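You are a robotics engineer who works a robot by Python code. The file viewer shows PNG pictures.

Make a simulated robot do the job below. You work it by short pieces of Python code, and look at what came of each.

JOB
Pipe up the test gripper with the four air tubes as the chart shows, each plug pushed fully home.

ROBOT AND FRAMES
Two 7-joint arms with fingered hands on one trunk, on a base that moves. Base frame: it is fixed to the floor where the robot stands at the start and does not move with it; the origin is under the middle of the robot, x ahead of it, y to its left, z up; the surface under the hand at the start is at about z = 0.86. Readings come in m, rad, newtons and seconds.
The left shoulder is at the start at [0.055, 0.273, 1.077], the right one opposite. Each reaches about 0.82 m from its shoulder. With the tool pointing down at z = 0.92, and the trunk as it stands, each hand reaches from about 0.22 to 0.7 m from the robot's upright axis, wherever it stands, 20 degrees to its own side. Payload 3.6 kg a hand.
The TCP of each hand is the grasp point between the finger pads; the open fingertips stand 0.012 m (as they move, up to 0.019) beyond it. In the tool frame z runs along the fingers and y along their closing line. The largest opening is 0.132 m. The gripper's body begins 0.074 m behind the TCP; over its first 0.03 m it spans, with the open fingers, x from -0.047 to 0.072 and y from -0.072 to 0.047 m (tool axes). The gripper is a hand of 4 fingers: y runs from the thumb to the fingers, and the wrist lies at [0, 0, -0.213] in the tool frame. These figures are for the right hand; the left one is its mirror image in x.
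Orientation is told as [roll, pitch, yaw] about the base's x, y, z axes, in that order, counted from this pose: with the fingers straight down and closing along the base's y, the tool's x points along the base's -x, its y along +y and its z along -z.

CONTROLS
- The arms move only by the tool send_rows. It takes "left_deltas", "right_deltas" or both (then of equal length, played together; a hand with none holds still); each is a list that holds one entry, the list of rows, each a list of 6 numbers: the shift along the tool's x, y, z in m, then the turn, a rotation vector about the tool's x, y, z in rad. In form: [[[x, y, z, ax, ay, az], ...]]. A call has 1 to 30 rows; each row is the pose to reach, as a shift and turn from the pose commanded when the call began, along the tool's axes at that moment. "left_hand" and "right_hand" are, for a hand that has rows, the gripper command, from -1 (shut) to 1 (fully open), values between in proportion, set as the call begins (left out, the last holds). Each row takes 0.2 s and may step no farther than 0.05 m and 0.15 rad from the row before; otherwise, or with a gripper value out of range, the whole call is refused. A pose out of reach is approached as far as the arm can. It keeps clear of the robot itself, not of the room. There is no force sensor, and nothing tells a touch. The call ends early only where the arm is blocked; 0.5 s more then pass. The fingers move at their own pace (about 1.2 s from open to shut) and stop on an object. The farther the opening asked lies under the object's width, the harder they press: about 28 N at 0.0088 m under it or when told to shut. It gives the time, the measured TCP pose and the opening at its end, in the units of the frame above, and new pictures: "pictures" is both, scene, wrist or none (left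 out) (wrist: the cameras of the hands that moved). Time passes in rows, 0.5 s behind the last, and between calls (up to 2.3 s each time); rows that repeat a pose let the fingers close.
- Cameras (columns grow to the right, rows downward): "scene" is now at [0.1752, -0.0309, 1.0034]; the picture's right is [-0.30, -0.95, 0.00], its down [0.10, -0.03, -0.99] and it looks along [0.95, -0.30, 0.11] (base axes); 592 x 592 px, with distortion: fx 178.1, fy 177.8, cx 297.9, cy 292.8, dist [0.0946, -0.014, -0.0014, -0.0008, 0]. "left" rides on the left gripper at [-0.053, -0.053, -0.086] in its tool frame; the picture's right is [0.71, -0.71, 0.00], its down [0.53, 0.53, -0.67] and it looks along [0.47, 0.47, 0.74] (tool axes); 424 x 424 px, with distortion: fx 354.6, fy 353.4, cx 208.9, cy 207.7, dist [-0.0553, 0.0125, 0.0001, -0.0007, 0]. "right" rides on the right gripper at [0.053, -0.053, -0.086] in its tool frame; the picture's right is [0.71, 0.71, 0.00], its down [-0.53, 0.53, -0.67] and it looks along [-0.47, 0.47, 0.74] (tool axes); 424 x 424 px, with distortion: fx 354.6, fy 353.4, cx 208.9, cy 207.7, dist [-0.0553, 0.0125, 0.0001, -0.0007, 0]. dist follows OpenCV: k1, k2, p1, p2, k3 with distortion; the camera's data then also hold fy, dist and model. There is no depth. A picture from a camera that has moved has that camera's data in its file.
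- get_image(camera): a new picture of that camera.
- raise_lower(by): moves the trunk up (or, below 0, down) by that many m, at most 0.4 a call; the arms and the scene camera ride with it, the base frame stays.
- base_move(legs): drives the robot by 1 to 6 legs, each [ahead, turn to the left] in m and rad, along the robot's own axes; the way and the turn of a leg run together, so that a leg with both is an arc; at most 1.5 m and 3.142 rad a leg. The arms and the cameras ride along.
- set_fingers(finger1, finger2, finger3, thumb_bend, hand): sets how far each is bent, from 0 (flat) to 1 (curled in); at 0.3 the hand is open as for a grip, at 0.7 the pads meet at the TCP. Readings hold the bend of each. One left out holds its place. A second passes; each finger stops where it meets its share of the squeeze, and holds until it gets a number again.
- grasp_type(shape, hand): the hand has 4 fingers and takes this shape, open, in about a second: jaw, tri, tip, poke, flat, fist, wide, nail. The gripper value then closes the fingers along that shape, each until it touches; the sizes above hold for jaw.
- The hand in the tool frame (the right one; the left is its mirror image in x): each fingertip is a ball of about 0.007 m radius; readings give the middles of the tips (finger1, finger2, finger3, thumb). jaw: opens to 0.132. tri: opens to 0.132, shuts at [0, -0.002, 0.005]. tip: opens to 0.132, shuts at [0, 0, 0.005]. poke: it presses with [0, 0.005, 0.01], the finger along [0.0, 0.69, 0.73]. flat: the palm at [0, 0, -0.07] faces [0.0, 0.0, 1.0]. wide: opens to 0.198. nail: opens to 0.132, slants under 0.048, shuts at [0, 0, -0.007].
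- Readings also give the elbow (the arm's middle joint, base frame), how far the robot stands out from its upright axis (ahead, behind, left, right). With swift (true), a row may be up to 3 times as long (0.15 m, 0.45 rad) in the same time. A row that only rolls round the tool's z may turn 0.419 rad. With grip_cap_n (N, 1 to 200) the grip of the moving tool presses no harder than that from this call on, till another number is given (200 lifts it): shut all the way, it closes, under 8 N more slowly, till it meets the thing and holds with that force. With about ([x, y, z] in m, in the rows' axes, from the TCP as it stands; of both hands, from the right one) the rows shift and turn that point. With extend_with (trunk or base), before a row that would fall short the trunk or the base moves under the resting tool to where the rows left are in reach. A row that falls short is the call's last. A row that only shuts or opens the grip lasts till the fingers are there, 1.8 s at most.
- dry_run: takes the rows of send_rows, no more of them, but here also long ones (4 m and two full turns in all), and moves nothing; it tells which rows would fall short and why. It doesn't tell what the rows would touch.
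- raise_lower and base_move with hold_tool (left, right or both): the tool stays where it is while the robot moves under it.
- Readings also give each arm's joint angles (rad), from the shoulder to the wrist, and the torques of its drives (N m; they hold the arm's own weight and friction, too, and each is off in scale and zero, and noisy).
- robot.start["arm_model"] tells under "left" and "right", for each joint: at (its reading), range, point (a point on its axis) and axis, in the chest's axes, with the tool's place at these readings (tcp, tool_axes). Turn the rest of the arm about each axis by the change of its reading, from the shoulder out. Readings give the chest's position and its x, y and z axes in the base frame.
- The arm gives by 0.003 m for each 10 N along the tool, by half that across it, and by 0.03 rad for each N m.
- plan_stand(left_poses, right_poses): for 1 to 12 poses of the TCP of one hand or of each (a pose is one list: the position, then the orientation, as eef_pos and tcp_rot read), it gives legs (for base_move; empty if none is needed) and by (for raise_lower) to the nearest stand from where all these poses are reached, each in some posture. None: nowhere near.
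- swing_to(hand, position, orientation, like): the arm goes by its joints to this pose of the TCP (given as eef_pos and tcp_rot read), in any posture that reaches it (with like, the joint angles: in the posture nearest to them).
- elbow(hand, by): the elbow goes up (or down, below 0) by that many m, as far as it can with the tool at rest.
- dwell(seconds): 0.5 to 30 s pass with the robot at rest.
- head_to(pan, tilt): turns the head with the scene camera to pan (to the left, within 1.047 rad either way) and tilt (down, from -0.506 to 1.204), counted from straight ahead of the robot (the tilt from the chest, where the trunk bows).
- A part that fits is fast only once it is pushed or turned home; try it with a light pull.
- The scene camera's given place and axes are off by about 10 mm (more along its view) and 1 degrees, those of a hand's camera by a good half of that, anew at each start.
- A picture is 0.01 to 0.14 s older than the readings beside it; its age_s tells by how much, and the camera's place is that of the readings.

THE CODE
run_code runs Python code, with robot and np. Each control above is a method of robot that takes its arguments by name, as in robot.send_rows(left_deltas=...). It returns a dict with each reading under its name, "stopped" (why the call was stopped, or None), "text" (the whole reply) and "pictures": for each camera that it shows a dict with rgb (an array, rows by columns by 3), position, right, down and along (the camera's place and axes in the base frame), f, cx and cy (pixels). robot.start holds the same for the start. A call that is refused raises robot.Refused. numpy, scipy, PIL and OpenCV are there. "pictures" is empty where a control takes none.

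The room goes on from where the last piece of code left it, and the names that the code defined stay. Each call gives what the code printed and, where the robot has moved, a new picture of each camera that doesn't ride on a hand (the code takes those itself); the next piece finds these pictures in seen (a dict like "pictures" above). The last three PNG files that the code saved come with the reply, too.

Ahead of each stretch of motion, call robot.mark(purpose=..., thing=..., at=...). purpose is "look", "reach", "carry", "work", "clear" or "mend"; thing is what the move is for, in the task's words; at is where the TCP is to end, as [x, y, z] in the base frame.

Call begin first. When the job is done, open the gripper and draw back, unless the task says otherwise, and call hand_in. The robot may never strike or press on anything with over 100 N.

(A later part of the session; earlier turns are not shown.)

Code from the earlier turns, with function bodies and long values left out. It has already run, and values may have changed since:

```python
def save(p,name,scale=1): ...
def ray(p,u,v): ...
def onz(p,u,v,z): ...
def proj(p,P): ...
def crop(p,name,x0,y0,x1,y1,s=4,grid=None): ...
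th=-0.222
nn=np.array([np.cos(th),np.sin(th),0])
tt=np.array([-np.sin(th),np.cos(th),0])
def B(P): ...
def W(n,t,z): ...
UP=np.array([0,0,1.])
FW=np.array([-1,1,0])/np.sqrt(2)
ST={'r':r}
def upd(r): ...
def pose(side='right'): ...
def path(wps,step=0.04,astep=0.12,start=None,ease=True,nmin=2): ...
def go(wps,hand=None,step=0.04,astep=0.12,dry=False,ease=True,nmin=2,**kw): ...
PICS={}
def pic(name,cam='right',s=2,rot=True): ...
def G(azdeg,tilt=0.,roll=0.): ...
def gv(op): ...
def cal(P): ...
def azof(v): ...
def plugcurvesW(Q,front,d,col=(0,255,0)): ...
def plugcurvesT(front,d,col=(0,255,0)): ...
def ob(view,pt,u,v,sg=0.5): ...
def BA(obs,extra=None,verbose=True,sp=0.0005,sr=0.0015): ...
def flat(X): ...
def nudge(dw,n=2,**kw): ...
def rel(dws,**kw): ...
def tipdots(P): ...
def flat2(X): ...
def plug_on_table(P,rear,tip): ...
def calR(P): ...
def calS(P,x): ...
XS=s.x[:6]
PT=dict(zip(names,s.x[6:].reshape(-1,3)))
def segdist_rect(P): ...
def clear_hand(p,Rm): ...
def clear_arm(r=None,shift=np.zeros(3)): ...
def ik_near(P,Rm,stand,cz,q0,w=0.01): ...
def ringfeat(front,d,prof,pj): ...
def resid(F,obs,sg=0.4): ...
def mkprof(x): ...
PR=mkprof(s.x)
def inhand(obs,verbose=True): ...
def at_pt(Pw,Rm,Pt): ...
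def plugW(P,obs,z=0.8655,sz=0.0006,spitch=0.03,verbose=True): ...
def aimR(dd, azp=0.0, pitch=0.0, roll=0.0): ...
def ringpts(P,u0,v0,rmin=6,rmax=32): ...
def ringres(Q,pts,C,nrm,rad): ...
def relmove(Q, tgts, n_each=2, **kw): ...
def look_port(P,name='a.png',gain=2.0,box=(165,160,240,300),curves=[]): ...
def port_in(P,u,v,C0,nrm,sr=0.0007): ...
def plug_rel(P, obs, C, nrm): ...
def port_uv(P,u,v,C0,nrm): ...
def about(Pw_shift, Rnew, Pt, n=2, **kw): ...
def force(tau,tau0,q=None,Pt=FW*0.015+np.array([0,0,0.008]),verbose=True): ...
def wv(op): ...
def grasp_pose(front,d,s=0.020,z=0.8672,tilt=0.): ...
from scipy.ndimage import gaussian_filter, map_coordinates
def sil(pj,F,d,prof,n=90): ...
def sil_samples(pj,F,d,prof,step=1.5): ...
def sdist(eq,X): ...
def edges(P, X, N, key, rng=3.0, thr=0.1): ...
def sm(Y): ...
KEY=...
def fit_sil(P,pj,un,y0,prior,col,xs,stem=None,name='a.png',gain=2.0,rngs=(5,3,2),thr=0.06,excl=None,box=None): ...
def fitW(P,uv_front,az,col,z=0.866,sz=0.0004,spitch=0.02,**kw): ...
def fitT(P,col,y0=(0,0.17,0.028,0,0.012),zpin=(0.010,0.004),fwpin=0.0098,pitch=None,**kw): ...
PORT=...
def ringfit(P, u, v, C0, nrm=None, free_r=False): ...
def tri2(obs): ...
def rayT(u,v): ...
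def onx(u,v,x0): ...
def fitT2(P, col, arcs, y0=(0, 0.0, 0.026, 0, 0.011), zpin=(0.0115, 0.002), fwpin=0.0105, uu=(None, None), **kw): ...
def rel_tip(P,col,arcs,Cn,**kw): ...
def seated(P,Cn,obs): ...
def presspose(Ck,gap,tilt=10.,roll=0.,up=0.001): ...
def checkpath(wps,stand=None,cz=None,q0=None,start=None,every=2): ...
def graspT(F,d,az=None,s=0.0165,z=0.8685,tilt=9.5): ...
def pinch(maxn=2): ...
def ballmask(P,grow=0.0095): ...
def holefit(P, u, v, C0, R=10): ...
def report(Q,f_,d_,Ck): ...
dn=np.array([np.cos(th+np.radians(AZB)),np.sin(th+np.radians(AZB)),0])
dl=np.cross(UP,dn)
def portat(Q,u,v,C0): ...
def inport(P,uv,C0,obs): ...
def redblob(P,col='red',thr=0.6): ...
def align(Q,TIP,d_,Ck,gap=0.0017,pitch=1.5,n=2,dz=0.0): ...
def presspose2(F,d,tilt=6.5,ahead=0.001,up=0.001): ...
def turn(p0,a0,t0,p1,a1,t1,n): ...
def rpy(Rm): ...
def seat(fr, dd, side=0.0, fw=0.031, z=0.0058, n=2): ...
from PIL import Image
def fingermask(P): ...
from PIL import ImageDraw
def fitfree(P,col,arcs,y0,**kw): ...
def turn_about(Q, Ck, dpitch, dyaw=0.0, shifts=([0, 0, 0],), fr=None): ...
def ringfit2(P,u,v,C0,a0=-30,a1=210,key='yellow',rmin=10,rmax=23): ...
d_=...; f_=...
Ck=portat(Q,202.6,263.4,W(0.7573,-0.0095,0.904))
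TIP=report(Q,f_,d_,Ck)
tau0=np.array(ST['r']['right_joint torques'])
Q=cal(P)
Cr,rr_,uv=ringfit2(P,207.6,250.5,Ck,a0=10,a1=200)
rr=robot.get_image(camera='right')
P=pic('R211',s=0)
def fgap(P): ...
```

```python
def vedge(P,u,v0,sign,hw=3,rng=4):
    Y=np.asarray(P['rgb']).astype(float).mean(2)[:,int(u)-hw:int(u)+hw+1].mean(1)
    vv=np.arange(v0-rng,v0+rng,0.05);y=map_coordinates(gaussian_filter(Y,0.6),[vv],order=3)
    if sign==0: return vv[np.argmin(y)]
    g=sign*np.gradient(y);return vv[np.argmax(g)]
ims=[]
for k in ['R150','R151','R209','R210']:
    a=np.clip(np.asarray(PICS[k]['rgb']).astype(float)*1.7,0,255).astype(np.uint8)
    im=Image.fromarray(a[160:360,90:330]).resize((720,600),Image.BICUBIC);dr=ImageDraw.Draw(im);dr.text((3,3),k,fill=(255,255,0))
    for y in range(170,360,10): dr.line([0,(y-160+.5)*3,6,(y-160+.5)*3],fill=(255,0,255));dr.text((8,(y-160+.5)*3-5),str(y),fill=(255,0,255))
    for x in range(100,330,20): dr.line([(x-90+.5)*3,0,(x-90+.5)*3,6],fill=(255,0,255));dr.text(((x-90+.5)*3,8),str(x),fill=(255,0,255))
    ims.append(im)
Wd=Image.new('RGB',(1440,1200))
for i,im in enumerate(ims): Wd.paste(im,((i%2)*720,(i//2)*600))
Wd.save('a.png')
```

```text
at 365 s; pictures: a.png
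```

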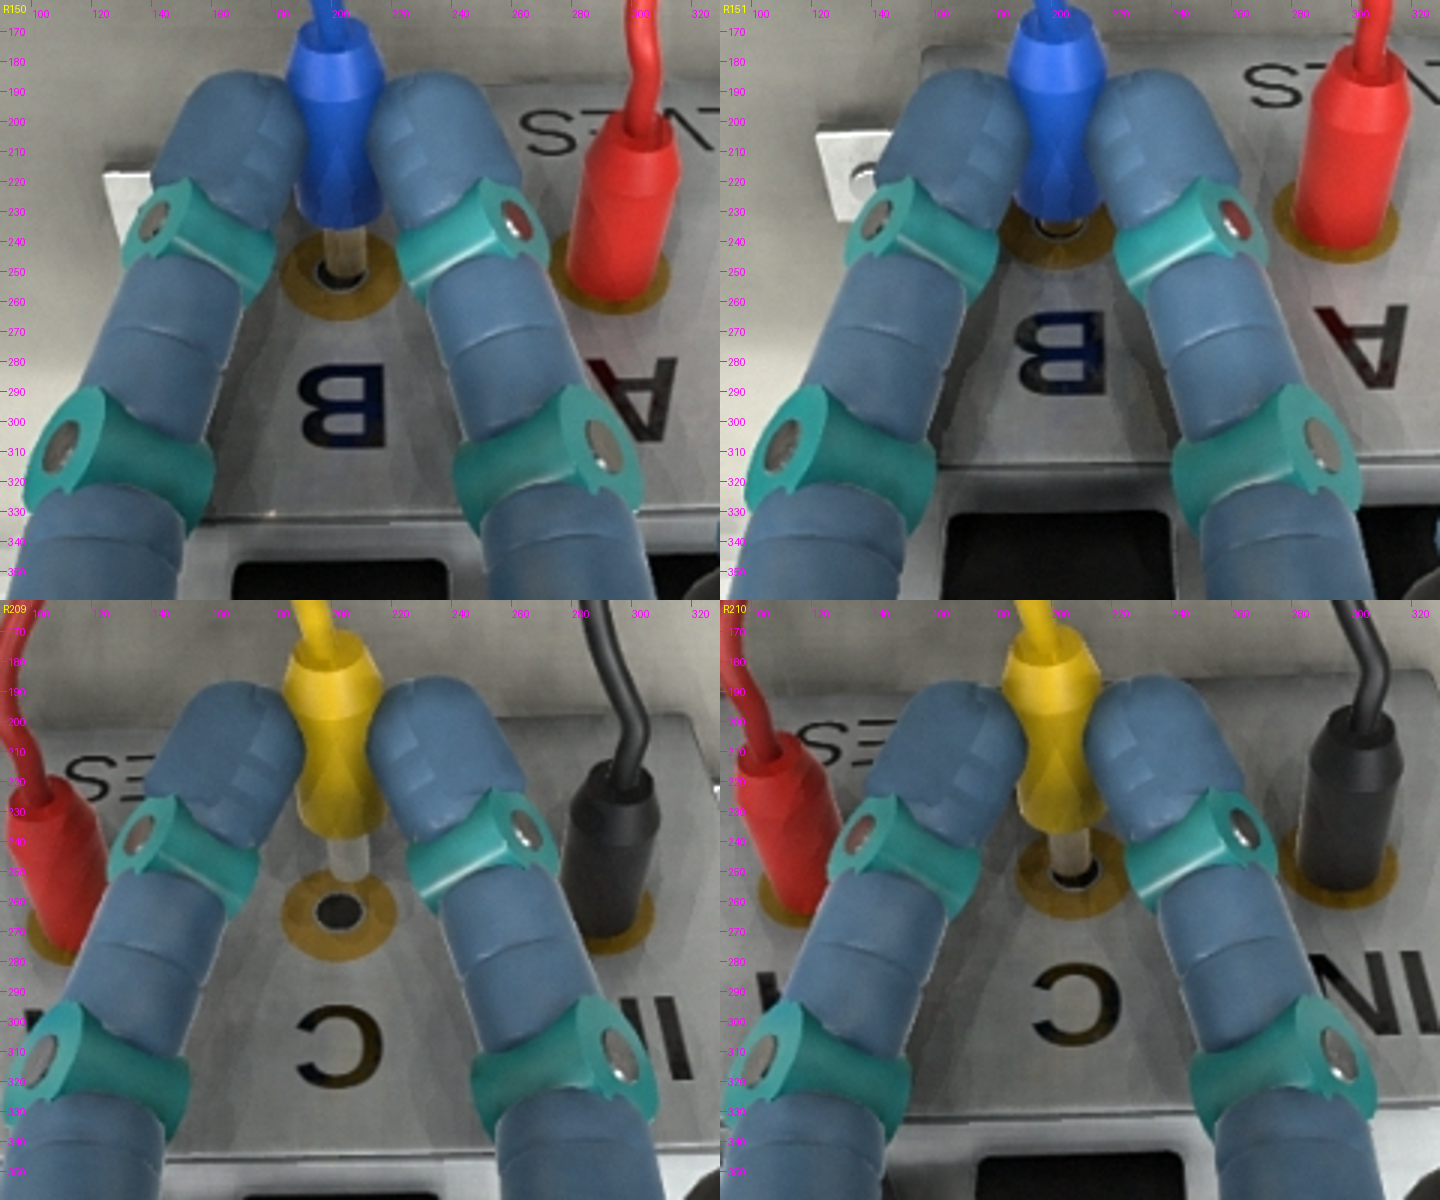

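```python
dat={'R150':(PORT['B'],(203.15,250.05),(205,332),(272,187.7)),'R151':(PORT['B'],(202.5,232.9),(205,314.3),(272,171.5)),
     'R209':(W(0.7573,-0.0095,0.904),(202.6,263.4),(205,345.5),(272,198.8)),'R210':(W(0.7573,-0.0095,0.904),(207.7,249.6),(205,331),(272,185))}
res={}
for k,(c0,h,tp,ft) in dat.items():
    Pk=PICS[k];Qk=cal(Pk);vt=vedge(Pk,tp[0],tp[1],0,hw=12,rng=3);vf=vedge(Pk,ft[0],ft[1],-1,hw=8,rng=3)
    H=portat(Qk,*h,c0);Tp=portat(Qk,tp[0],vt,c0);Fo=portat(Qk,ft[0],vf,c0)
    res[k]=(H,Tp[2]-Fo[2],Tp[2]-H[2],ray(Qk,*h)[0])
    print(k,'v',round(vt,2),round(vf,2),'hole',B(H),'top-foot',round(Tp[2]-Fo[2],5),'top-hole',round(Tp[2]-H[2],5))
f2,d2=fitT2(P,'yellow',(181.5,197.7,237.3,251.7),y0=(0.06,0.02,0.028,0,0.014),zpin=(0.0142,0.001),uu=(199.2,212.9),excl=ballmask(P,0.0075),gain=1.2)
ref=np.mean([res[k][1] for k in res])
for k,(fk_,dk_) in {'R210':(f2,d2),'R209':(f_,d_)}.items():
    H,tf,_,o=res[k];Hc=o+(H-o)*ref/tf;print(k);report(cal(PICS[k]),fk_,dk_,Hc)
fb,db=fitT2(PICS['R150'],'blue',(177.3,193.6,236.2,252.4),zpin=(0.0138,0.001),uu=(197.7,211.5),excl=ballmask(PICS['R150'],0.0075),gain=1.3,name='x.png')
H,tf,_,o=res['R150'];report(cal(PICS['R150']),fb,db,o+(H-o)*ref/tf)
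```

```text
R150 v 332.9 184.7 hole [ 0.758  -0.0891  0.9043] top-foot 0.08324 top-hole 0.039
R151 v 315.2 170.2 hole [ 0.758  -0.0899  0.9038] top-foot 0.08293 top-hole 0.03916
R209 v 345.45 197.85 hole [ 0.7573 -0.0095  0.904 ] top-foot 0.0808 top-hole 0.03861
R210 v 331.55 184.3 hole [ 0.7573 -0.009   0.9031] top-foot 0.08162 top-hole 0.03898
edge pts 38 rms px 0.13 mean 0.0 sd [0.0053 0.0104 0.0006 0.0001 0.0005]
yaw 3.7 level at tilt 0.7 front fw/side/z [0.0277 0.0005 0.0143] axis at pinch side/z -0.0006 0.0141 arc res [ 0.2 -0.1 -0.   0.2  1.1 -0.3]
R210
tcp [ 0.7127 -0.0091  0.917 ] port [ 0.7581 -0.009   0.9024] | tip-port fwd/left/up mm [-4.3 -0.4  1.8] plug yaw 1.3 pitch 1.6
R209
tcp [ 0.7061 -0.0082  0.915 ] port [ 0.7595 -0.0096  0.9024] | tip-port fwd/left/up mm [-11.9   2.    0.9] plug yaw 2.3 pitch 2.2
edge pts 39 rms px 0.1 mean -0.03 sd [0.0052 0.0113 0.0006 0.0001 0.0005]
yaw 1.7 level at tilt -2.3 front fw/side/z [0.0265 0.0003 0.0134] axis at pinch side/z -0.0002 0.0141 arc res [-0.1  0.4 -0.1  0.   0.9 -0.4]
tcp [ 0.717  -0.0885  0.917 ] port [ 0.7565 -0.089   0.9057] | tip-port fwd/left/up mm [ 0.   0.7 -1.4] plug yaw 0.9 pitch 2.6
at 365 s; pictures: a.png, x.png
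```

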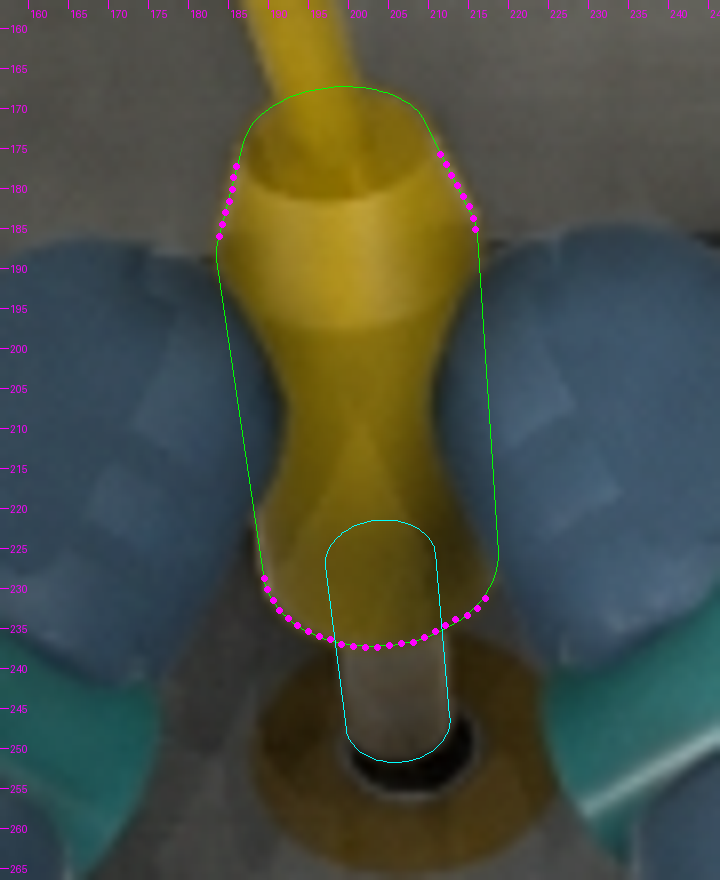

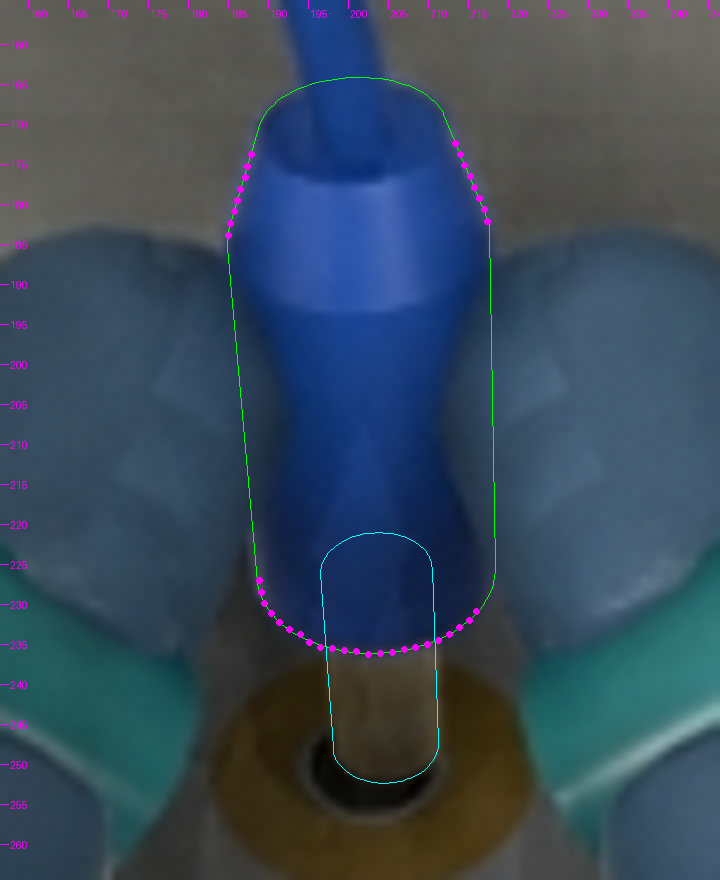

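```python
robot.mark(purpose='work',thing='yellow plug into valves C',at=[float(x) for x in pose()[0]+dn*0.011])
r=rel([(dn*f+dl*l+UP*u)*1e-3 for f,l,u in [(2.5,0.3,0.0),(5,0.3,0.1),(8,0.3,0.4)]])
force(r['right_joint torques'],tau0)
P=pic('R212',s=0);look_port(P,gain=1.6,box=(165,160,240,290));print(fgap(P))
```

```text
t 366.4 stopped None | tcp B [ 0.7206 -0.0075  0.9175] az -2.4 tilt 2.3 roll -0.2 gap 0.1231
  q [0.82, 1.473, -1.468, 1.187, 1.847, -0.935, 0.649] elbow [ 0.6359 -0.2348  1.294 ] base [ 0.0596 -0.3823] 0.07 chest z 1.2996
force on plug fwd/left/up [-0.1 -0.3  0.1] resid [ 0.3 -0.2 -0.   0.1 -0.  -0.  -0. ]
0.0
at 366 s; pictures: scene, a.png
```

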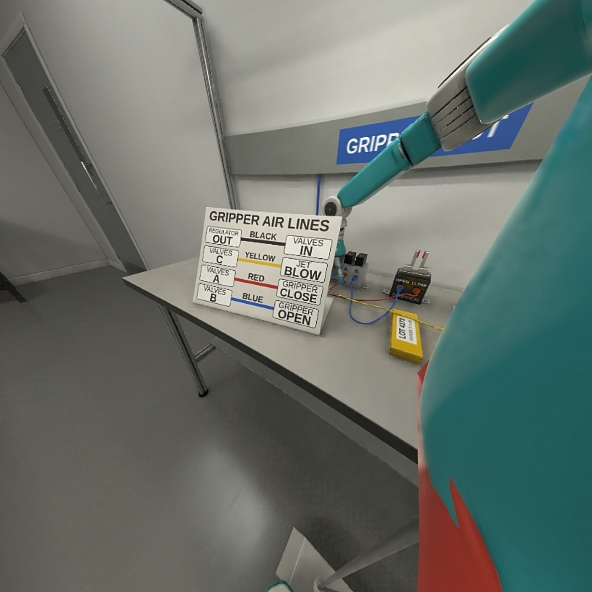

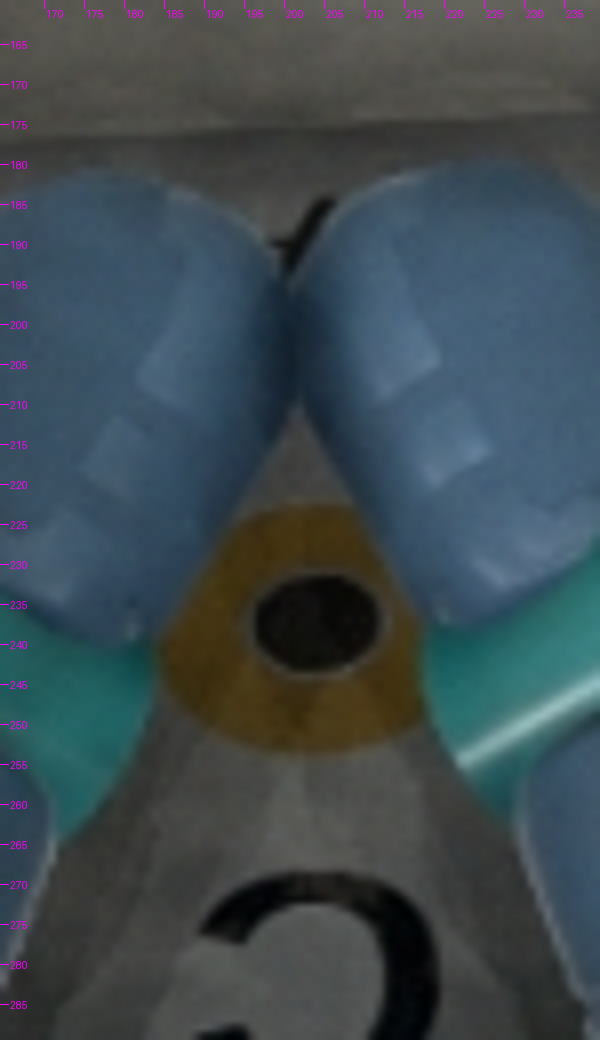

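```python
P=pic('R213');S=pic('s11','scene',0);crop(S,'b.png',310,240,450,370,7,10)
```

```text
at 366 s; pictures: R213.png, b.png
```

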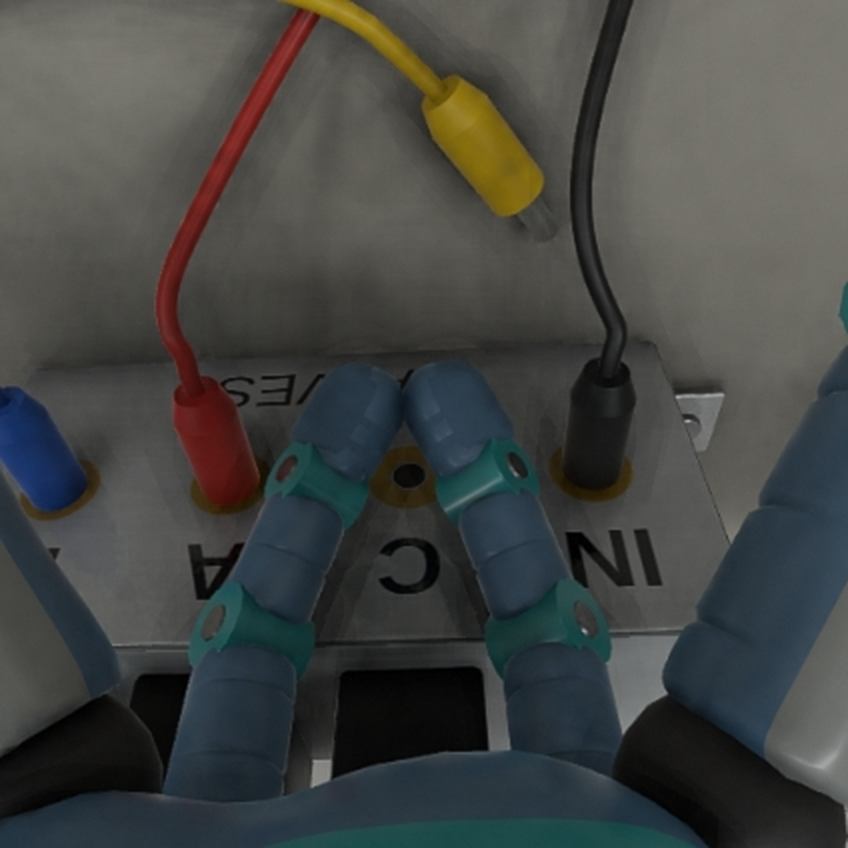

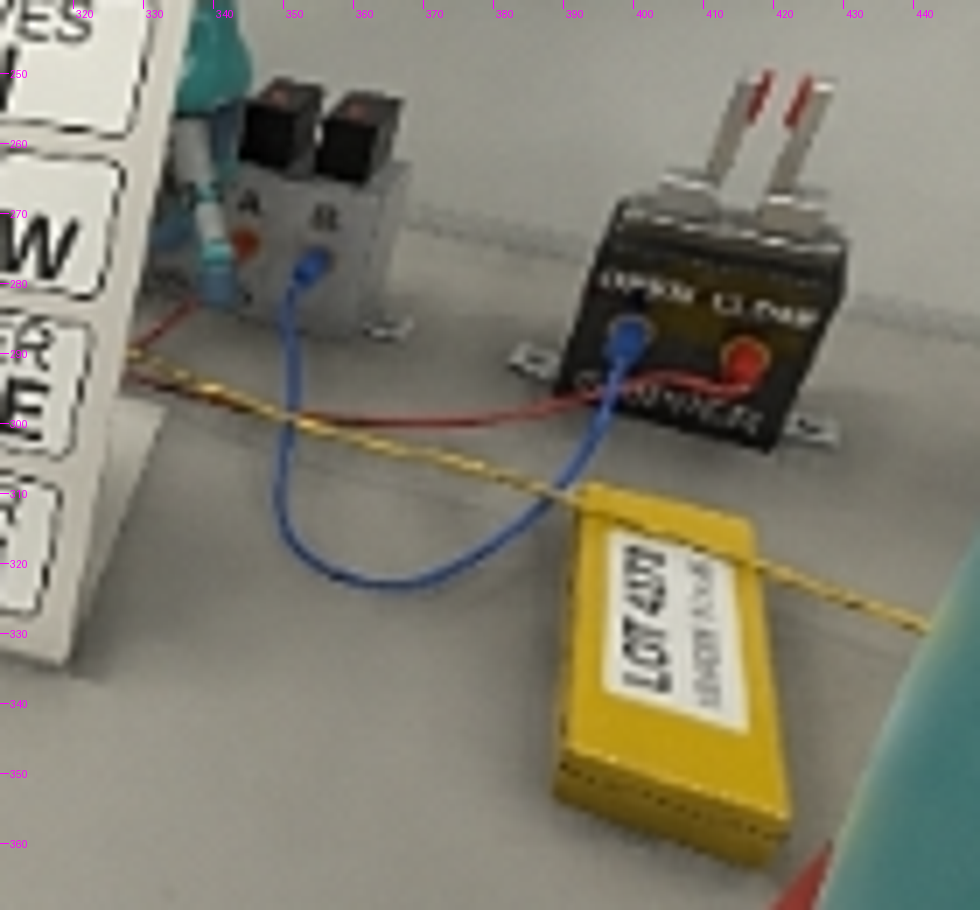

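```python
Q=cal(P)
F,d=fitW(P,(259,97),35,'yellow',z=0.8665,sz=0.001,spitch=0.1,gain=1.3,rngs=(6,4,2),box=(195,20,300,135))
print('tip',B(F+d*PR[3][0]))
for z in (0.8625,0.88,0.895): print('black',z,[B(onz(Q,u/2,v/2,z))[:2].round(3).tolist() for u,v in [(615,320),(585,240),(583,170),(598,80),(620,2)]])
for z in (0.8625,0.88): print('red',z,[B(onz(Q,u/2,v/2,z))[:2].round(3).tolist() for u,v in [(168,300),(200,200),(255,100),(308,15)]])
for az in (azof(d),25,15):
    tg=graspT(F,d,az=az,z=0.8672,s=0.0175,tilt=8);print(round(az),B(tg[0]),clear_hand(*tg))
    print('   ',[B(tg[0]+tg[1]@np.array(x)).round(3).tolist() for x in [(0,0.024,0.005),(-0.024,0,0.005),(0,0.047,-0.04),(0.098,0,-0.011),(0,-0.097,-0.011),(0.06,-0.06,-0.098)]])
names=[k for k in PICS if k.startswith('R') and k[1:].isdigit() and int(k[1:]) in (91,96,97,98,99,100,124)]
ims=[Image.fromarray(np.asarray(PICS[k]['rgb']).astype(np.uint8)) for k in names]
Wd=Image.new('RGB',(424*4,424*2))
for i,im in enumerate(ims): ImageDraw.Draw(im).text((3,3),names[i]+str(B(cal(PICS[names[i]])['pa']).round(2)),fill=(255,255,0));Wd.paste(im,((i%4)*424,(i//4)*424))
Wd.save('b.png')
```

```text
edge pts 108 rms px 0.13 mean 0.06 sd [0.0004 0.0002 0.0008 0.0149 0.0678]
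front [0.7106 0.0159 0.867 ] az 35.9 pitch -4.0
tip [0.721  0.0234 0.8661]
black 0.8625 [[0.748, 0.043], [0.725, 0.032], [0.708, 0.03], [0.69, 0.031], [0.676, 0.033]]
black 0.88 [[0.735, 0.037], [0.715, 0.028], [0.7, 0.026], [0.684, 0.027], [0.672, 0.029]]
black 0.895 [[0.723, 0.032], [0.706, 0.024], [0.693, 0.023], [0.679, 0.023], [0.668, 0.025]]
red 0.8625 [[0.737, -0.066], [0.712, -0.052], [0.691, -0.036], [0.676, -0.023]]
red 0.88 [[0.725, -0.058], [0.703, -0.046], [0.685, -0.032], [0.672, -0.021]]
36 [ 0.6855 -0.0023  0.8705] {'wrist': 0.017, 'neck': 0.064, 'palm': 0.09, 'cam': 0.058, 'f1': 0.109, 'th': 0.166}
    [[0.69, 0.022, 0.868], [0.71, -0.006, 0.868], [0.688, 0.041, 0.915], [0.588, 0.013, 0.872], [0.669, -0.099, 0.872], [0.606, -0.06, 0.956]]
25 [ 0.6842 -0.0001  0.8705] {'wrist': 0.014, 'neck': 0.062, 'palm': 0.088, 'cam': 0.052, 'f1': 0.116, 'th': 0.148}
    [[0.693, 0.023, 0.868], [0.707, -0.008, 0.868], [0.695, 0.042, 0.915], [0.591, 0.033, 0.872], [0.65, -0.092, 0.872], [0.596, -0.041, 0.956]]
15 [0.6834 0.0021 0.8705] {'wrist': 0.014, 'neck': 0.061, 'palm': 0.088, 'cam': 0.05, 'f1': 0.125, 'th': 0.134}
    [[0.696, 0.023, 0.868], [0.705, -0.01, 0.868], [0.701, 0.041, 0.915], [0.598, 0.051, 0.872], [0.634, -0.082, 0.872], [0.589, -0.023, 0.956]]
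at 366 s; pictures: a.png, b.png
```

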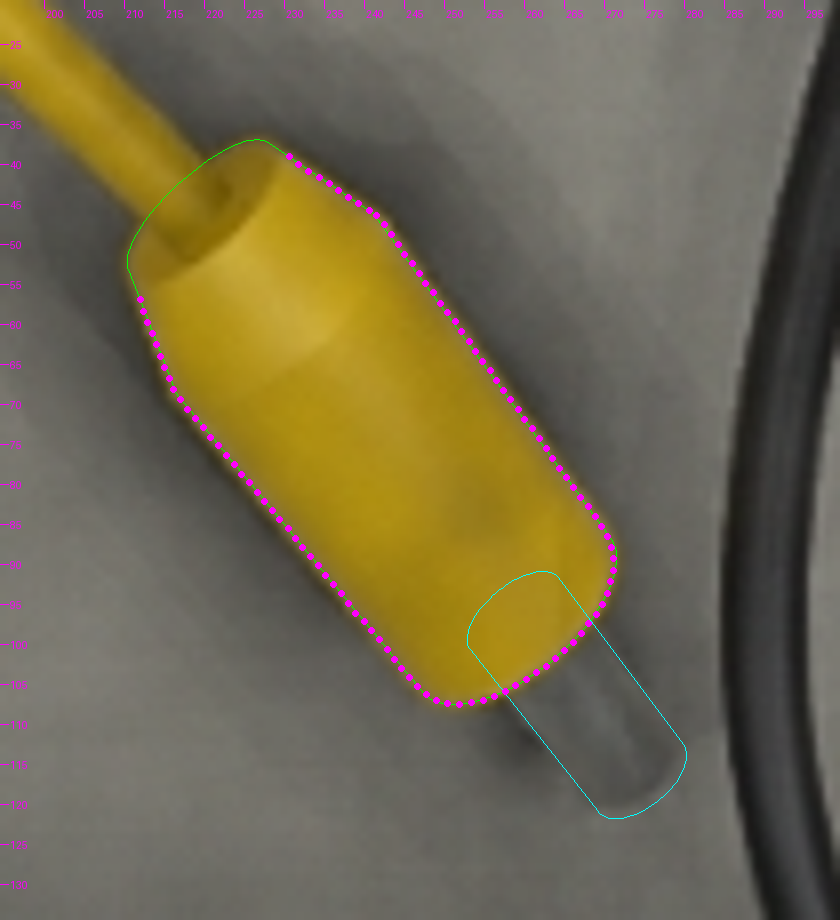

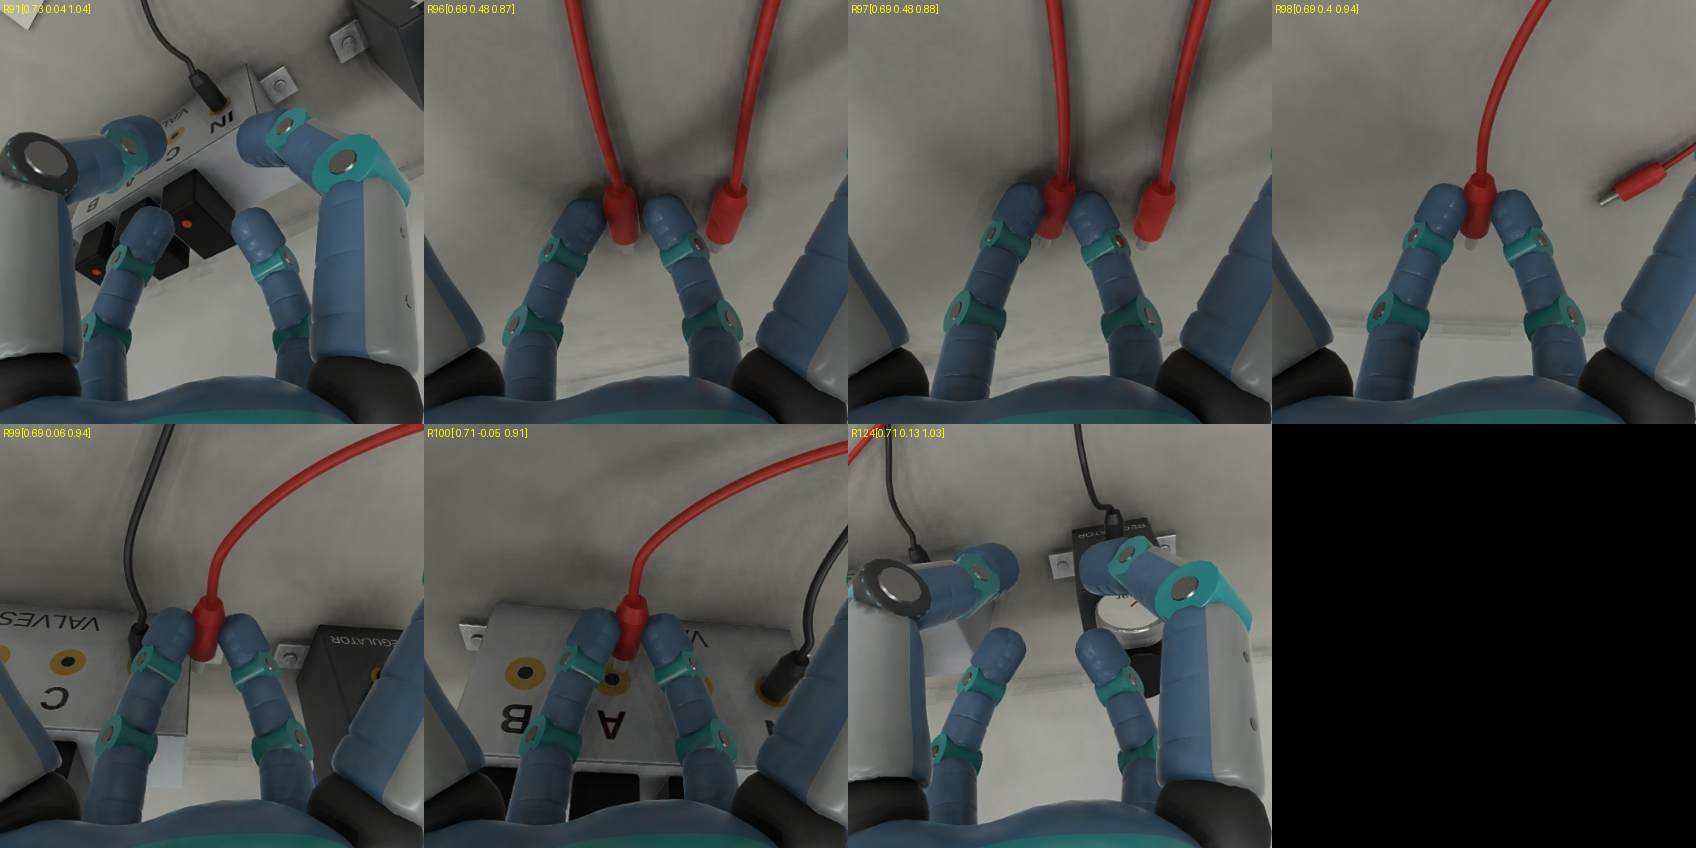

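```python
print({k:B(v).round(3).tolist() for k,v in PT.items()})
sc=[k for k in PICS if np.asarray(PICS[k]['rgb']).shape[0]==592]
for k in sc:
    s_=PICS[k].get('stand');print(k,B(np.array(PICS[k]['position'])).round(2),None if s_ is None else round(np.degrees(s_[2]-th)),end=' | ')
ims=[]
for k in ['S3','s10','s9','s6']:
    Sk=PICS[k];Qk=calS(Sk,XS);c=proj(Qk,W(0.6,0.0,0.90)[None])[0];x0,y0=int(c[0])-35,int(c[1])-35
    crop(Sk,'x.png',x0,y0,x0+70,y0+70,10,5);im=Image.open('x.png').copy();ImageDraw.Draw(im).text((30,30),k,fill=(255,0,0));ims.append(im)
Wd=Image.new('RGB',(1400,1400))
for i,im in enumerate(ims): Wd.paste(im,((i%2)*700,(i//2)*700))
Wd.save('a.png')
# hand pictures that see the region behind the chart
for k,Pk in PICS.items():
    if np.asarray(Pk['rgb']).shape[0]==424 and 'tcp' in Pk:
        try:
            Qk=cal(Pk);X=W(0.62,0.02,0.865);uv=proj(Qk,X[None])[0]
            if (X-np.array(Qk['position']))@np.array(Qk['along'])>0.05 and 0<uv[0]<424 and 0<uv[1]<424: print(k,uv.round(),B(Qk['pa']).round(2))
        except Exception as e: pass
```

```text
{'TR': [0.61, -0.063, 1.121], 'TL': [0.52, 0.347, 1.12], 'BR': [0.463, -0.093, 0.86], 'FR': [0.639, -0.062, 0.862], 'GU': [0.617, 0.025, 0.858], 'OPEN': [0.757, -0.232, 0.901], 'CLOSE': [0.758, -0.276, 0.901], 'BLOW': [0.762, -0.424, 0.901], 'B': [0.751, -0.093, 0.903], 'A': [0.75, -0.054, 0.903], 'C': [0.75, -0.013, 0.903], 'IN': [0.749, 0.026, 0.902], 'OUT': [0.75, 0.161, 0.902]}
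S3 [ 0.15 -0.71  1.19] 90 | S4 [ 0.15 -0.71  1.19] 90 | S5 [ 0.15 -0.71  1.19] 90 | S6 [ 0.15 -0.71  1.19] 90 | S7 [ 0.15 -0.71  1.19] 90 | S8 [ 0.15 -0.71  1.19] 90 | S10 [ 0.15 -0.71  1.19] 90 | S14 [ 0.15 -0.71  1.19] 90 | S21 [ 0.15 -0.71  1.19] 90 | S22 [ 0.15 -0.71  1.19] 90 | S24 [ 0.15 -0.41  1.19] 90 | S25 [ 0.15 -0.39  1.19] 90 | s1 [ 0.15 -0.24  1.19] 90 | s2 [ 0.15 -0.24  1.19] 90 | s3 [0.15 0.21 1.19] 90 | s4 [ 0.15 -0.13  1.19] 90 | s5 [0.15 0.21 1.19] 90 | s6 [ 0.15 -0.3   1.19] 90 | s7 [ 0.15 -0.74  1.19] 89 | s9 [ 0.15 -0.34  1.19] 90 | s10 [ 0.15 -0.64  1.19] 90 | s11 [ 0.15 -0.25  1.19] 90 |
at 366 s; pictures: x.png, a.png
```

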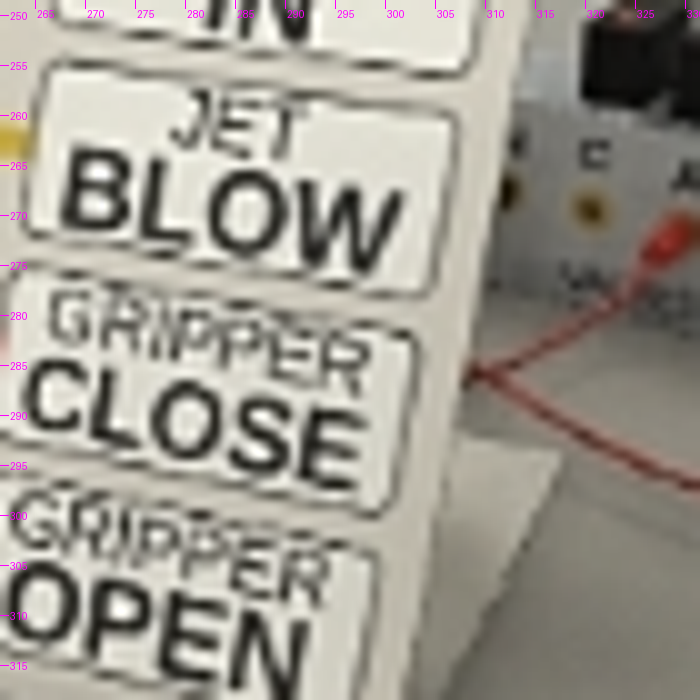

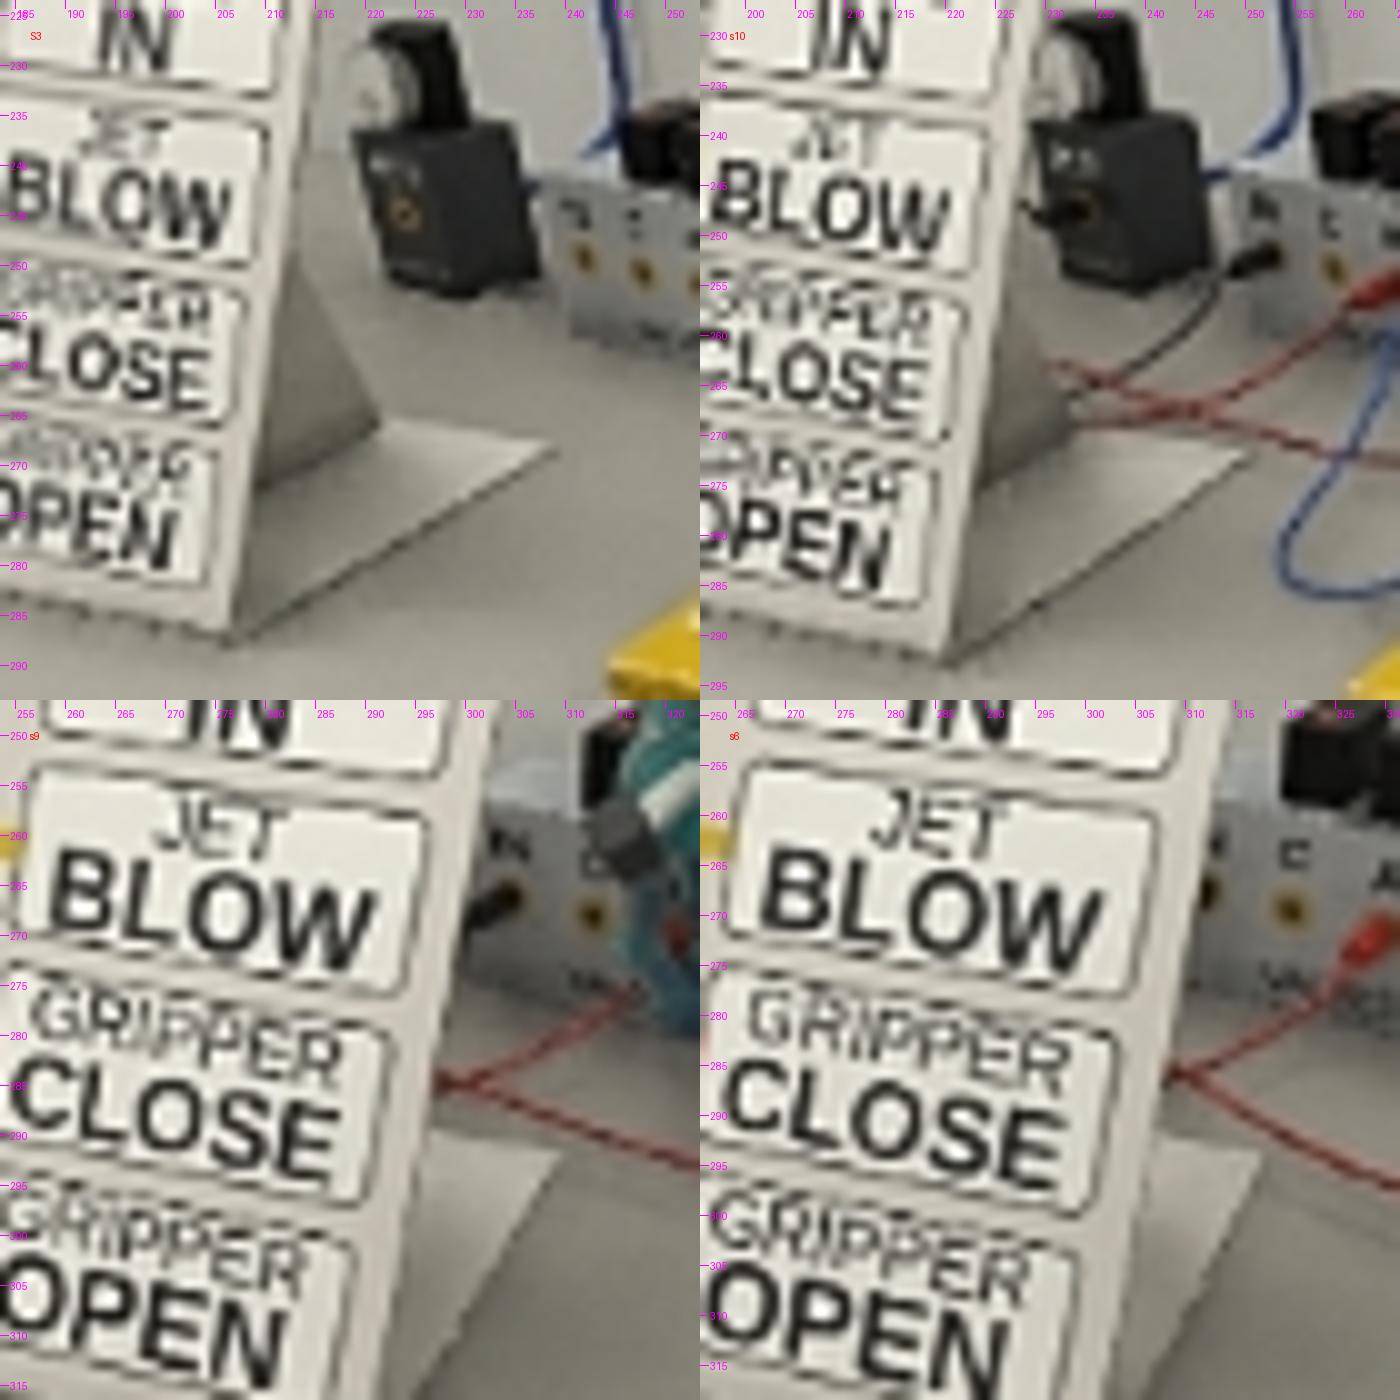

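```python
def onplane(Q,uv,X0,nr): o,r_=ray(Q,*uv);return o+r_*((X0-o)@nr)/(r_@nr)
u_=PT['TL']-PT['TR'];u_[2]=0;u_/=np.linalg.norm(u_)
Q3=calS(PICS['S3'],XS);Q10=calS(PICS['s10'],XS)
print('foot corner',B(onz(Q3,239,268.5,0.862)),B(onz(Q10,250.5,272,0.862)))
print('IN,C check',B(onplane(Q10,(252.5,252),PORT['IN'],tt)),B(onplane(Q10,(258.8,253.6),PORT['C'],tt)),B(onplane(Q3,(242,249.3),PORT['IN'],tt)),B(PORT['IN']))
g0=onz(Q3,221.5,266,0.863);g1_=onz(Q10,233,269.7,0.863);print('gusset tip',B(g0),B(g1_))
print('gusset edge',B(onplane(Q3,(213.5,250),g0,u_)),B(onplane(Q10,(226,256.5),g1_,u_)))
print('black',[B(onplane(Q10,uv,W(0.7,0.029,0.88),tt)).round(3).tolist() for uv in [(248,253.5),(245,258),(241,261.5),(237,264),(232.5,266)]])
print('red loop',[B(onz(Q10,*uv,0.866)).round(3).tolist() for uv in [(243,267.5),(238,268.7),(233,268.8),(236,265.3),(230.5,263)]])
print('solenoid front',B(portat(cal(PICS['R213']),205,334,W(0.772,0,0.95))),B(onz(cal(PICS['R213']),205,334,0.942)))
```

```text
foot corner [ 0.6348 -0.071   0.862 ] [ 0.6344 -0.0674  0.862 ]
IN,C check [0.7525 0.031  0.8998] [ 0.7542 -0.009   0.8992] [0.7548 0.031  0.8994] [0.7554 0.031  0.904 ]
gusset tip [0.6087 0.0123 0.863 ] [0.6074 0.0108 0.863 ]
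gusset edge [0.5881 0.0078 0.9431] [0.5845 0.0058 0.9311]
black [[0.721, 0.029, 0.901], [0.699, 0.029, 0.886], [0.672, 0.029, 0.876], [0.648, 0.029, 0.872], [0.622, 0.029, 0.871]]
red loop [[0.644, -0.012, 0.866], [0.623, -0.004, 0.866], [0.61, 0.013, 0.866], [0.644, 0.033, 0.866], [0.649, 0.076, 0.866]]
solenoid front [ 0.7721 -0.0092  0.94  ] [ 0.768 -0.009  0.942]
at 366 s; pictures: none, as the robot has not moved
```

```python
GU=W(0.621,0.022,0.86);gf=np.cross(u_,UP);gf=gf*np.sign(-(gf@nn))   # toward the chart's face
def gus(X):
    e=X-GU;a=e@gf;h=e[2];s_=e@u_
    edge=(h*0.022/0.075-a)*np.cos(np.arctan(0.022/0.075))
    return np.hypot(max(edge,0),s_)
F1=[np.array(x) for x in [(0.05,0,-0.075),(0.072,0,-0.052),(0.088,0,-0.03),(0.098,0,-0.011)]]
def chk(wps,start=None,every=1):
    for p_,R_ in path(wps,0.012,0.1,start=start,ease=False)[::every]:
        c=clear_hand(p_,R_);k=min(c,key=c.get)
        kn=max((p_+R_@np.array(x))@nn for x in [(0,0.046,-0.04),(-0.046,0,-0.04)])+0.012
        print(B(p_).round(3),'az',round(azof(R_@FW)),'gusset',round(min(gus(p_+R_@x) for x in F1)-0.010,3),'cam-gusset',round(gus(p_+R_@np.array((0.06,-0.06,-0.098)))-0.022,3),k,c[k],'knuckle n',round(kn,3))
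tg=graspT(F,d,az=46,z=0.8672,s=0.0165,tilt=6);fwd=d*[1,1,0]
hover=(tg[0]-fwd*0.010+UP*0.028,tg[1])
wA=[(W(0.707,-0.028,0.921),G(14,3)),(W(0.700,-0.030,0.918),G(40,4)),hover]
chk(wA+[(tg[0]-fwd*0.010+UP*0.004,tg[1]),tg])
checkpath(wA+[tg],every=3)
```

```text
[ 0.715 -0.017  0.919] az 3 gusset 0.039 cam-gusset 0.037 wrist 0.05 knuckle n 0.76
[ 0.71  -0.024  0.92 ] az 8 gusset 0.023 cam-gusset 0.045 wrist 0.042 knuckle n 0.757
[ 0.707 -0.028  0.921] az 14 gusset 0.011 cam-gusset 0.053 wrist 0.038 knuckle n 0.756
[ 0.705 -0.029  0.921] az 19 gusset 0.005 cam-gusset 0.06 wrist 0.035 knuckle n 0.756
[ 0.704 -0.029  0.92 ] az 25 gusset 0.006 cam-gusset 0.069 wrist 0.033 knuckle n 0.757
[ 0.703 -0.029  0.92 ] az 30 gusset 0.013 cam-gusset 0.077 wrist 0.031 knuckle n 0.757
[ 0.702 -0.03   0.919] az 35 gusset 0.021 cam-gusset 0.085 wrist 0.03 knuckle n 0.757
[ 0.7   -0.03   0.918] az 40 gusset 0.029 cam-gusset 0.092 wrist 0.027 knuckle n 0.755
[ 0.693 -0.024  0.914] az 42 gusset 0.025 cam-gusset 0.086 wrist 0.02 knuckle n 0.748
[ 0.684 -0.014  0.907] az 44 gusset 0.017 cam-gusset 0.077 wrist 0.011 knuckle n 0.739
[ 0.68  -0.009  0.898] az 46 gusset 0.014 cam-gusset 0.074 wrist 0.008 knuckle n 0.735
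[ 0.68  -0.009  0.886] az 46 gusset 0.014 cam-gusset 0.074 wrist 0.011 knuckle n 0.735
[ 0.68  -0.009  0.875] az 46 gusset 0.014 cam-gusset 0.074 wrist 0.015 knuckle n 0.735
[ 0.688 -0.003  0.871] az 46 gusset 0.01 cam-gusset 0.07 wrist 0.025 knuckle n 0.743
[ 0.718 -0.013  0.918] az 1 wrist 0.053 forearm 0.053 err 0.0 q [ 0.81  1.48 -1.47  1.21  1.84 -0.92  0.61] elbow [ 0.63 -0.24  1.3 ]
[ 0.705 -0.028  0.921] az 18 wrist 0.035 forearm 0.043 err 0.0001 q [ 0.79  1.56 -1.47  1.36  1.78 -0.86  0.39] elbow [ 0.64 -0.26  1.31]
[ 0.702 -0.03   0.919] az 36 wrist 0.03 forearm 0.039 err 0.0001 q [ 0.77  1.57 -1.46  1.39  1.76 -0.83  0.11] elbow [ 0.64 -0.26  1.31]
[ 0.683 -0.005  0.881] az 46 wrist 0.017 forearm 0.01 err 0.0001 q [ 0.76  1.45 -1.47  1.33  1.67 -0.76  0.03] elbow [ 0.63 -0.24  1.28]
[ 0.688 -0.003  0.871] az 46 wrist 0.025 forearm 0.013 err 0.0001 q [ 0.74  1.42 -1.47  1.28  1.69 -0.75 -0.01] elbow [ 0.63 -0.23  1.27]
at 366 s; pictures: none, as the robot has not moved
```

```python
tg=graspT(F,d,az=45,z=0.8672,s=0.0165,tilt=2.5)
off=-nn*0.001-tt*0.009
wA=[(W(0.709,-0.036,0.920),G(14,2.5)),(W(0.703,-0.036,0.917),G(38,2.5)),(tg[0]+off+UP*0.03,tg[1])]
chk(wA+[(tg[0]+off+UP*0.009,tg[1]),tg])
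checkpath(wA+[(tg[0]+off+UP*0.009,tg[1]),tg],every=1)
```

```text
[ 0.716 -0.021  0.919] az 3 gusset 0.037 cam-gusset 0.04 wrist 0.05 knuckle n 0.76
[ 0.712 -0.032  0.92 ] az 9 gusset 0.021 cam-gusset 0.052 wrist 0.043 knuckle n 0.759
[ 0.709 -0.036  0.92 ] az 14 gusset 0.012 cam-gusset 0.062 wrist 0.039 knuckle n 0.759
[ 0.707 -0.036  0.92 ] az 20 gusset 0.01 cam-gusset 0.069 wrist 0.038 knuckle n 0.759
[ 0.706 -0.036  0.919] az 25 gusset 0.014 cam-gusset 0.077 wrist 0.037 knuckle n 0.76
[ 0.705 -0.036  0.918] az 31 gusset 0.021 cam-gusset 0.085 wrist 0.036 knuckle n 0.76
[ 0.704 -0.036  0.917] az 36 gusset 0.03 cam-gusset 0.093 wrist 0.035 knuckle n 0.76
[ 0.7   -0.032  0.915] az 40 gusset 0.03 cam-gusset 0.092 wrist 0.032 knuckle n 0.756
[ 0.692 -0.02   0.91 ] az 42 gusset 0.021 cam-gusset 0.082 wrist 0.026 knuckle n 0.748
[ 0.687 -0.012  0.903] az 45 gusset 0.016 cam-gusset 0.076 wrist 0.024 knuckle n 0.744
[ 0.687 -0.012  0.892] az 45 gusset 0.017 cam-gusset 0.075 wrist 0.025 knuckle n 0.744
[ 0.687 -0.012  0.88 ] az 45 gusset 0.017 cam-gusset 0.075 wrist 0.029 knuckle n 0.744
[ 0.688 -0.003  0.872] az 45 gusset 0.008 cam-gusset 0.066 wrist 0.034 knuckle n 0.745
[ 0.718 -0.015  0.918] az 1 wrist 0.054 forearm 0.054 err 0.0 q [ 0.81  1.49 -1.47  1.21  1.84 -0.92  0.61] elbow [ 0.64 -0.24  1.3 ]
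[ 0.713 -0.028  0.919] az 6 wrist 0.046 forearm 0.052 err 0.0001 q [ 0.79  1.53 -1.47  1.3   1.82 -0.89  0.54] elbow [ 0.64 -0.25  1.31]
[ 0.71  -0.035  0.92 ] az 12 wrist 0.04 forearm 0.048 err 0.0001 q [ 0.77  1.56 -1.47  1.35  1.81 -0.86  0.47] elbow [ 0.64 -0.26  1.31]
[ 0.708 -0.036  0.92 ] az 18 wrist 0.038 forearm 0.047 err 0.0001 q [ 0.77  1.57 -1.47  1.36  1.8  -0.86  0.38] elbow [ 0.64 -0.26  1.31]
[ 0.707 -0.036  0.92 ] az 24 wrist 0.037 forearm 0.046 err 0.0001 q [ 0.76  1.57 -1.46  1.37  1.8  -0.85  0.28] elbow [ 0.64 -0.26  1.31]
[ 0.706 -0.036  0.919] az 29 wrist 0.036 forearm 0.045 err 0.0001 q [ 0.76  1.57 -1.46  1.37  1.8  -0.85  0.18] elbow [ 0.64 -0.26  1.31]
[ 0.704 -0.036  0.918] az 35 wrist 0.035 forearm 0.044 err 0.0001 q [ 0.75  1.57 -1.45  1.38  1.8  -0.84  0.08] elbow [ 0.64 -0.26  1.31]
[ 0.697 -0.027  0.913] az 41 wrist 0.03 forearm 0.037 err 0.0001 q [ 0.76  1.54 -1.45  1.37  1.78 -0.84  0.01] elbow [ 0.64 -0.26  1.31]
[ 0.687 -0.012  0.897] az 45 wrist 0.025 forearm 0.024 err 0.0001 q [ 0.76  1.47 -1.45  1.31  1.76 -0.84 -0.05] elbow [ 0.64 -0.24  1.29]
[ 0.687 -0.011  0.878] az 45 wrist 0.03 forearm 0.02 err 0.0001 q [ 0.74  1.43 -1.46  1.26  1.77 -0.82 -0.07] elbow [ 0.63 -0.24  1.28]
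[ 0.688 -0.003  0.872] az 45 wrist 0.034 forearm 0.017 err 0.0001 q [ 0.75  1.39 -1.45  1.2   1.78 -0.83 -0.09] elbow [ 0.63 -0.23  1.27]
at 366 s; pictures: none, as the robot has not moved
```

```python
robot.mark(purpose='mend',thing='second yellow plug, slipped onto the bench before valves C',at=[float(x) for x in tg[0]])
wA=[(W(0.710,-0.034,0.923),G(14,2.5)),(W(0.703,-0.034,0.920),G(38,2.5)),(tg[0]+off+UP*0.03,tg[1])]
go(wA,step=0.02,astep=0.12)
r=upd(robot.set_fingers(finger2=0.6,finger3=0.6,hand='right'));print(r['right_fingertips'])
P=pic('R214');Q=cal(P)
F,d=fitW(P,proj(Q,F[None])[0],36,'yellow',z=0.867,sz=0.001,spitch=0.1,gain=1.3,rngs=(6,4,2))
print(B(Q['pa']))
```

```text
t 368.9 stopped None | tcp B [ 0.6871 -0.013   0.9016] az 44.6 tilt 2.4 roll 0.1 gap 0.1231
  q [0.803, 1.492, -1.489, 1.339, 1.773, -0.836, -0.028] elbow [ 0.6373 -0.2421  1.298 ] base [ 0.0596 -0.3823] 0.07 chest z 1.3001
[[0.0979, 0.0002, -0.0114], [0.0002, 0.0236, 0.0059], [-0.0227, 0.0004, 0.0041], [0.0005, -0.0966, -0.0115]]
edge pts 81 rms px 0.13 mean 0.05 sd [0.0006 0.0006 0.0008 0.0105 0.0376]
front [0.7106 0.0154 0.8665] az 35.1 pitch -5.1
[ 0.6874 -0.0129  0.9024]
at 370 s; pictures: scene, R214.png, a.png
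```

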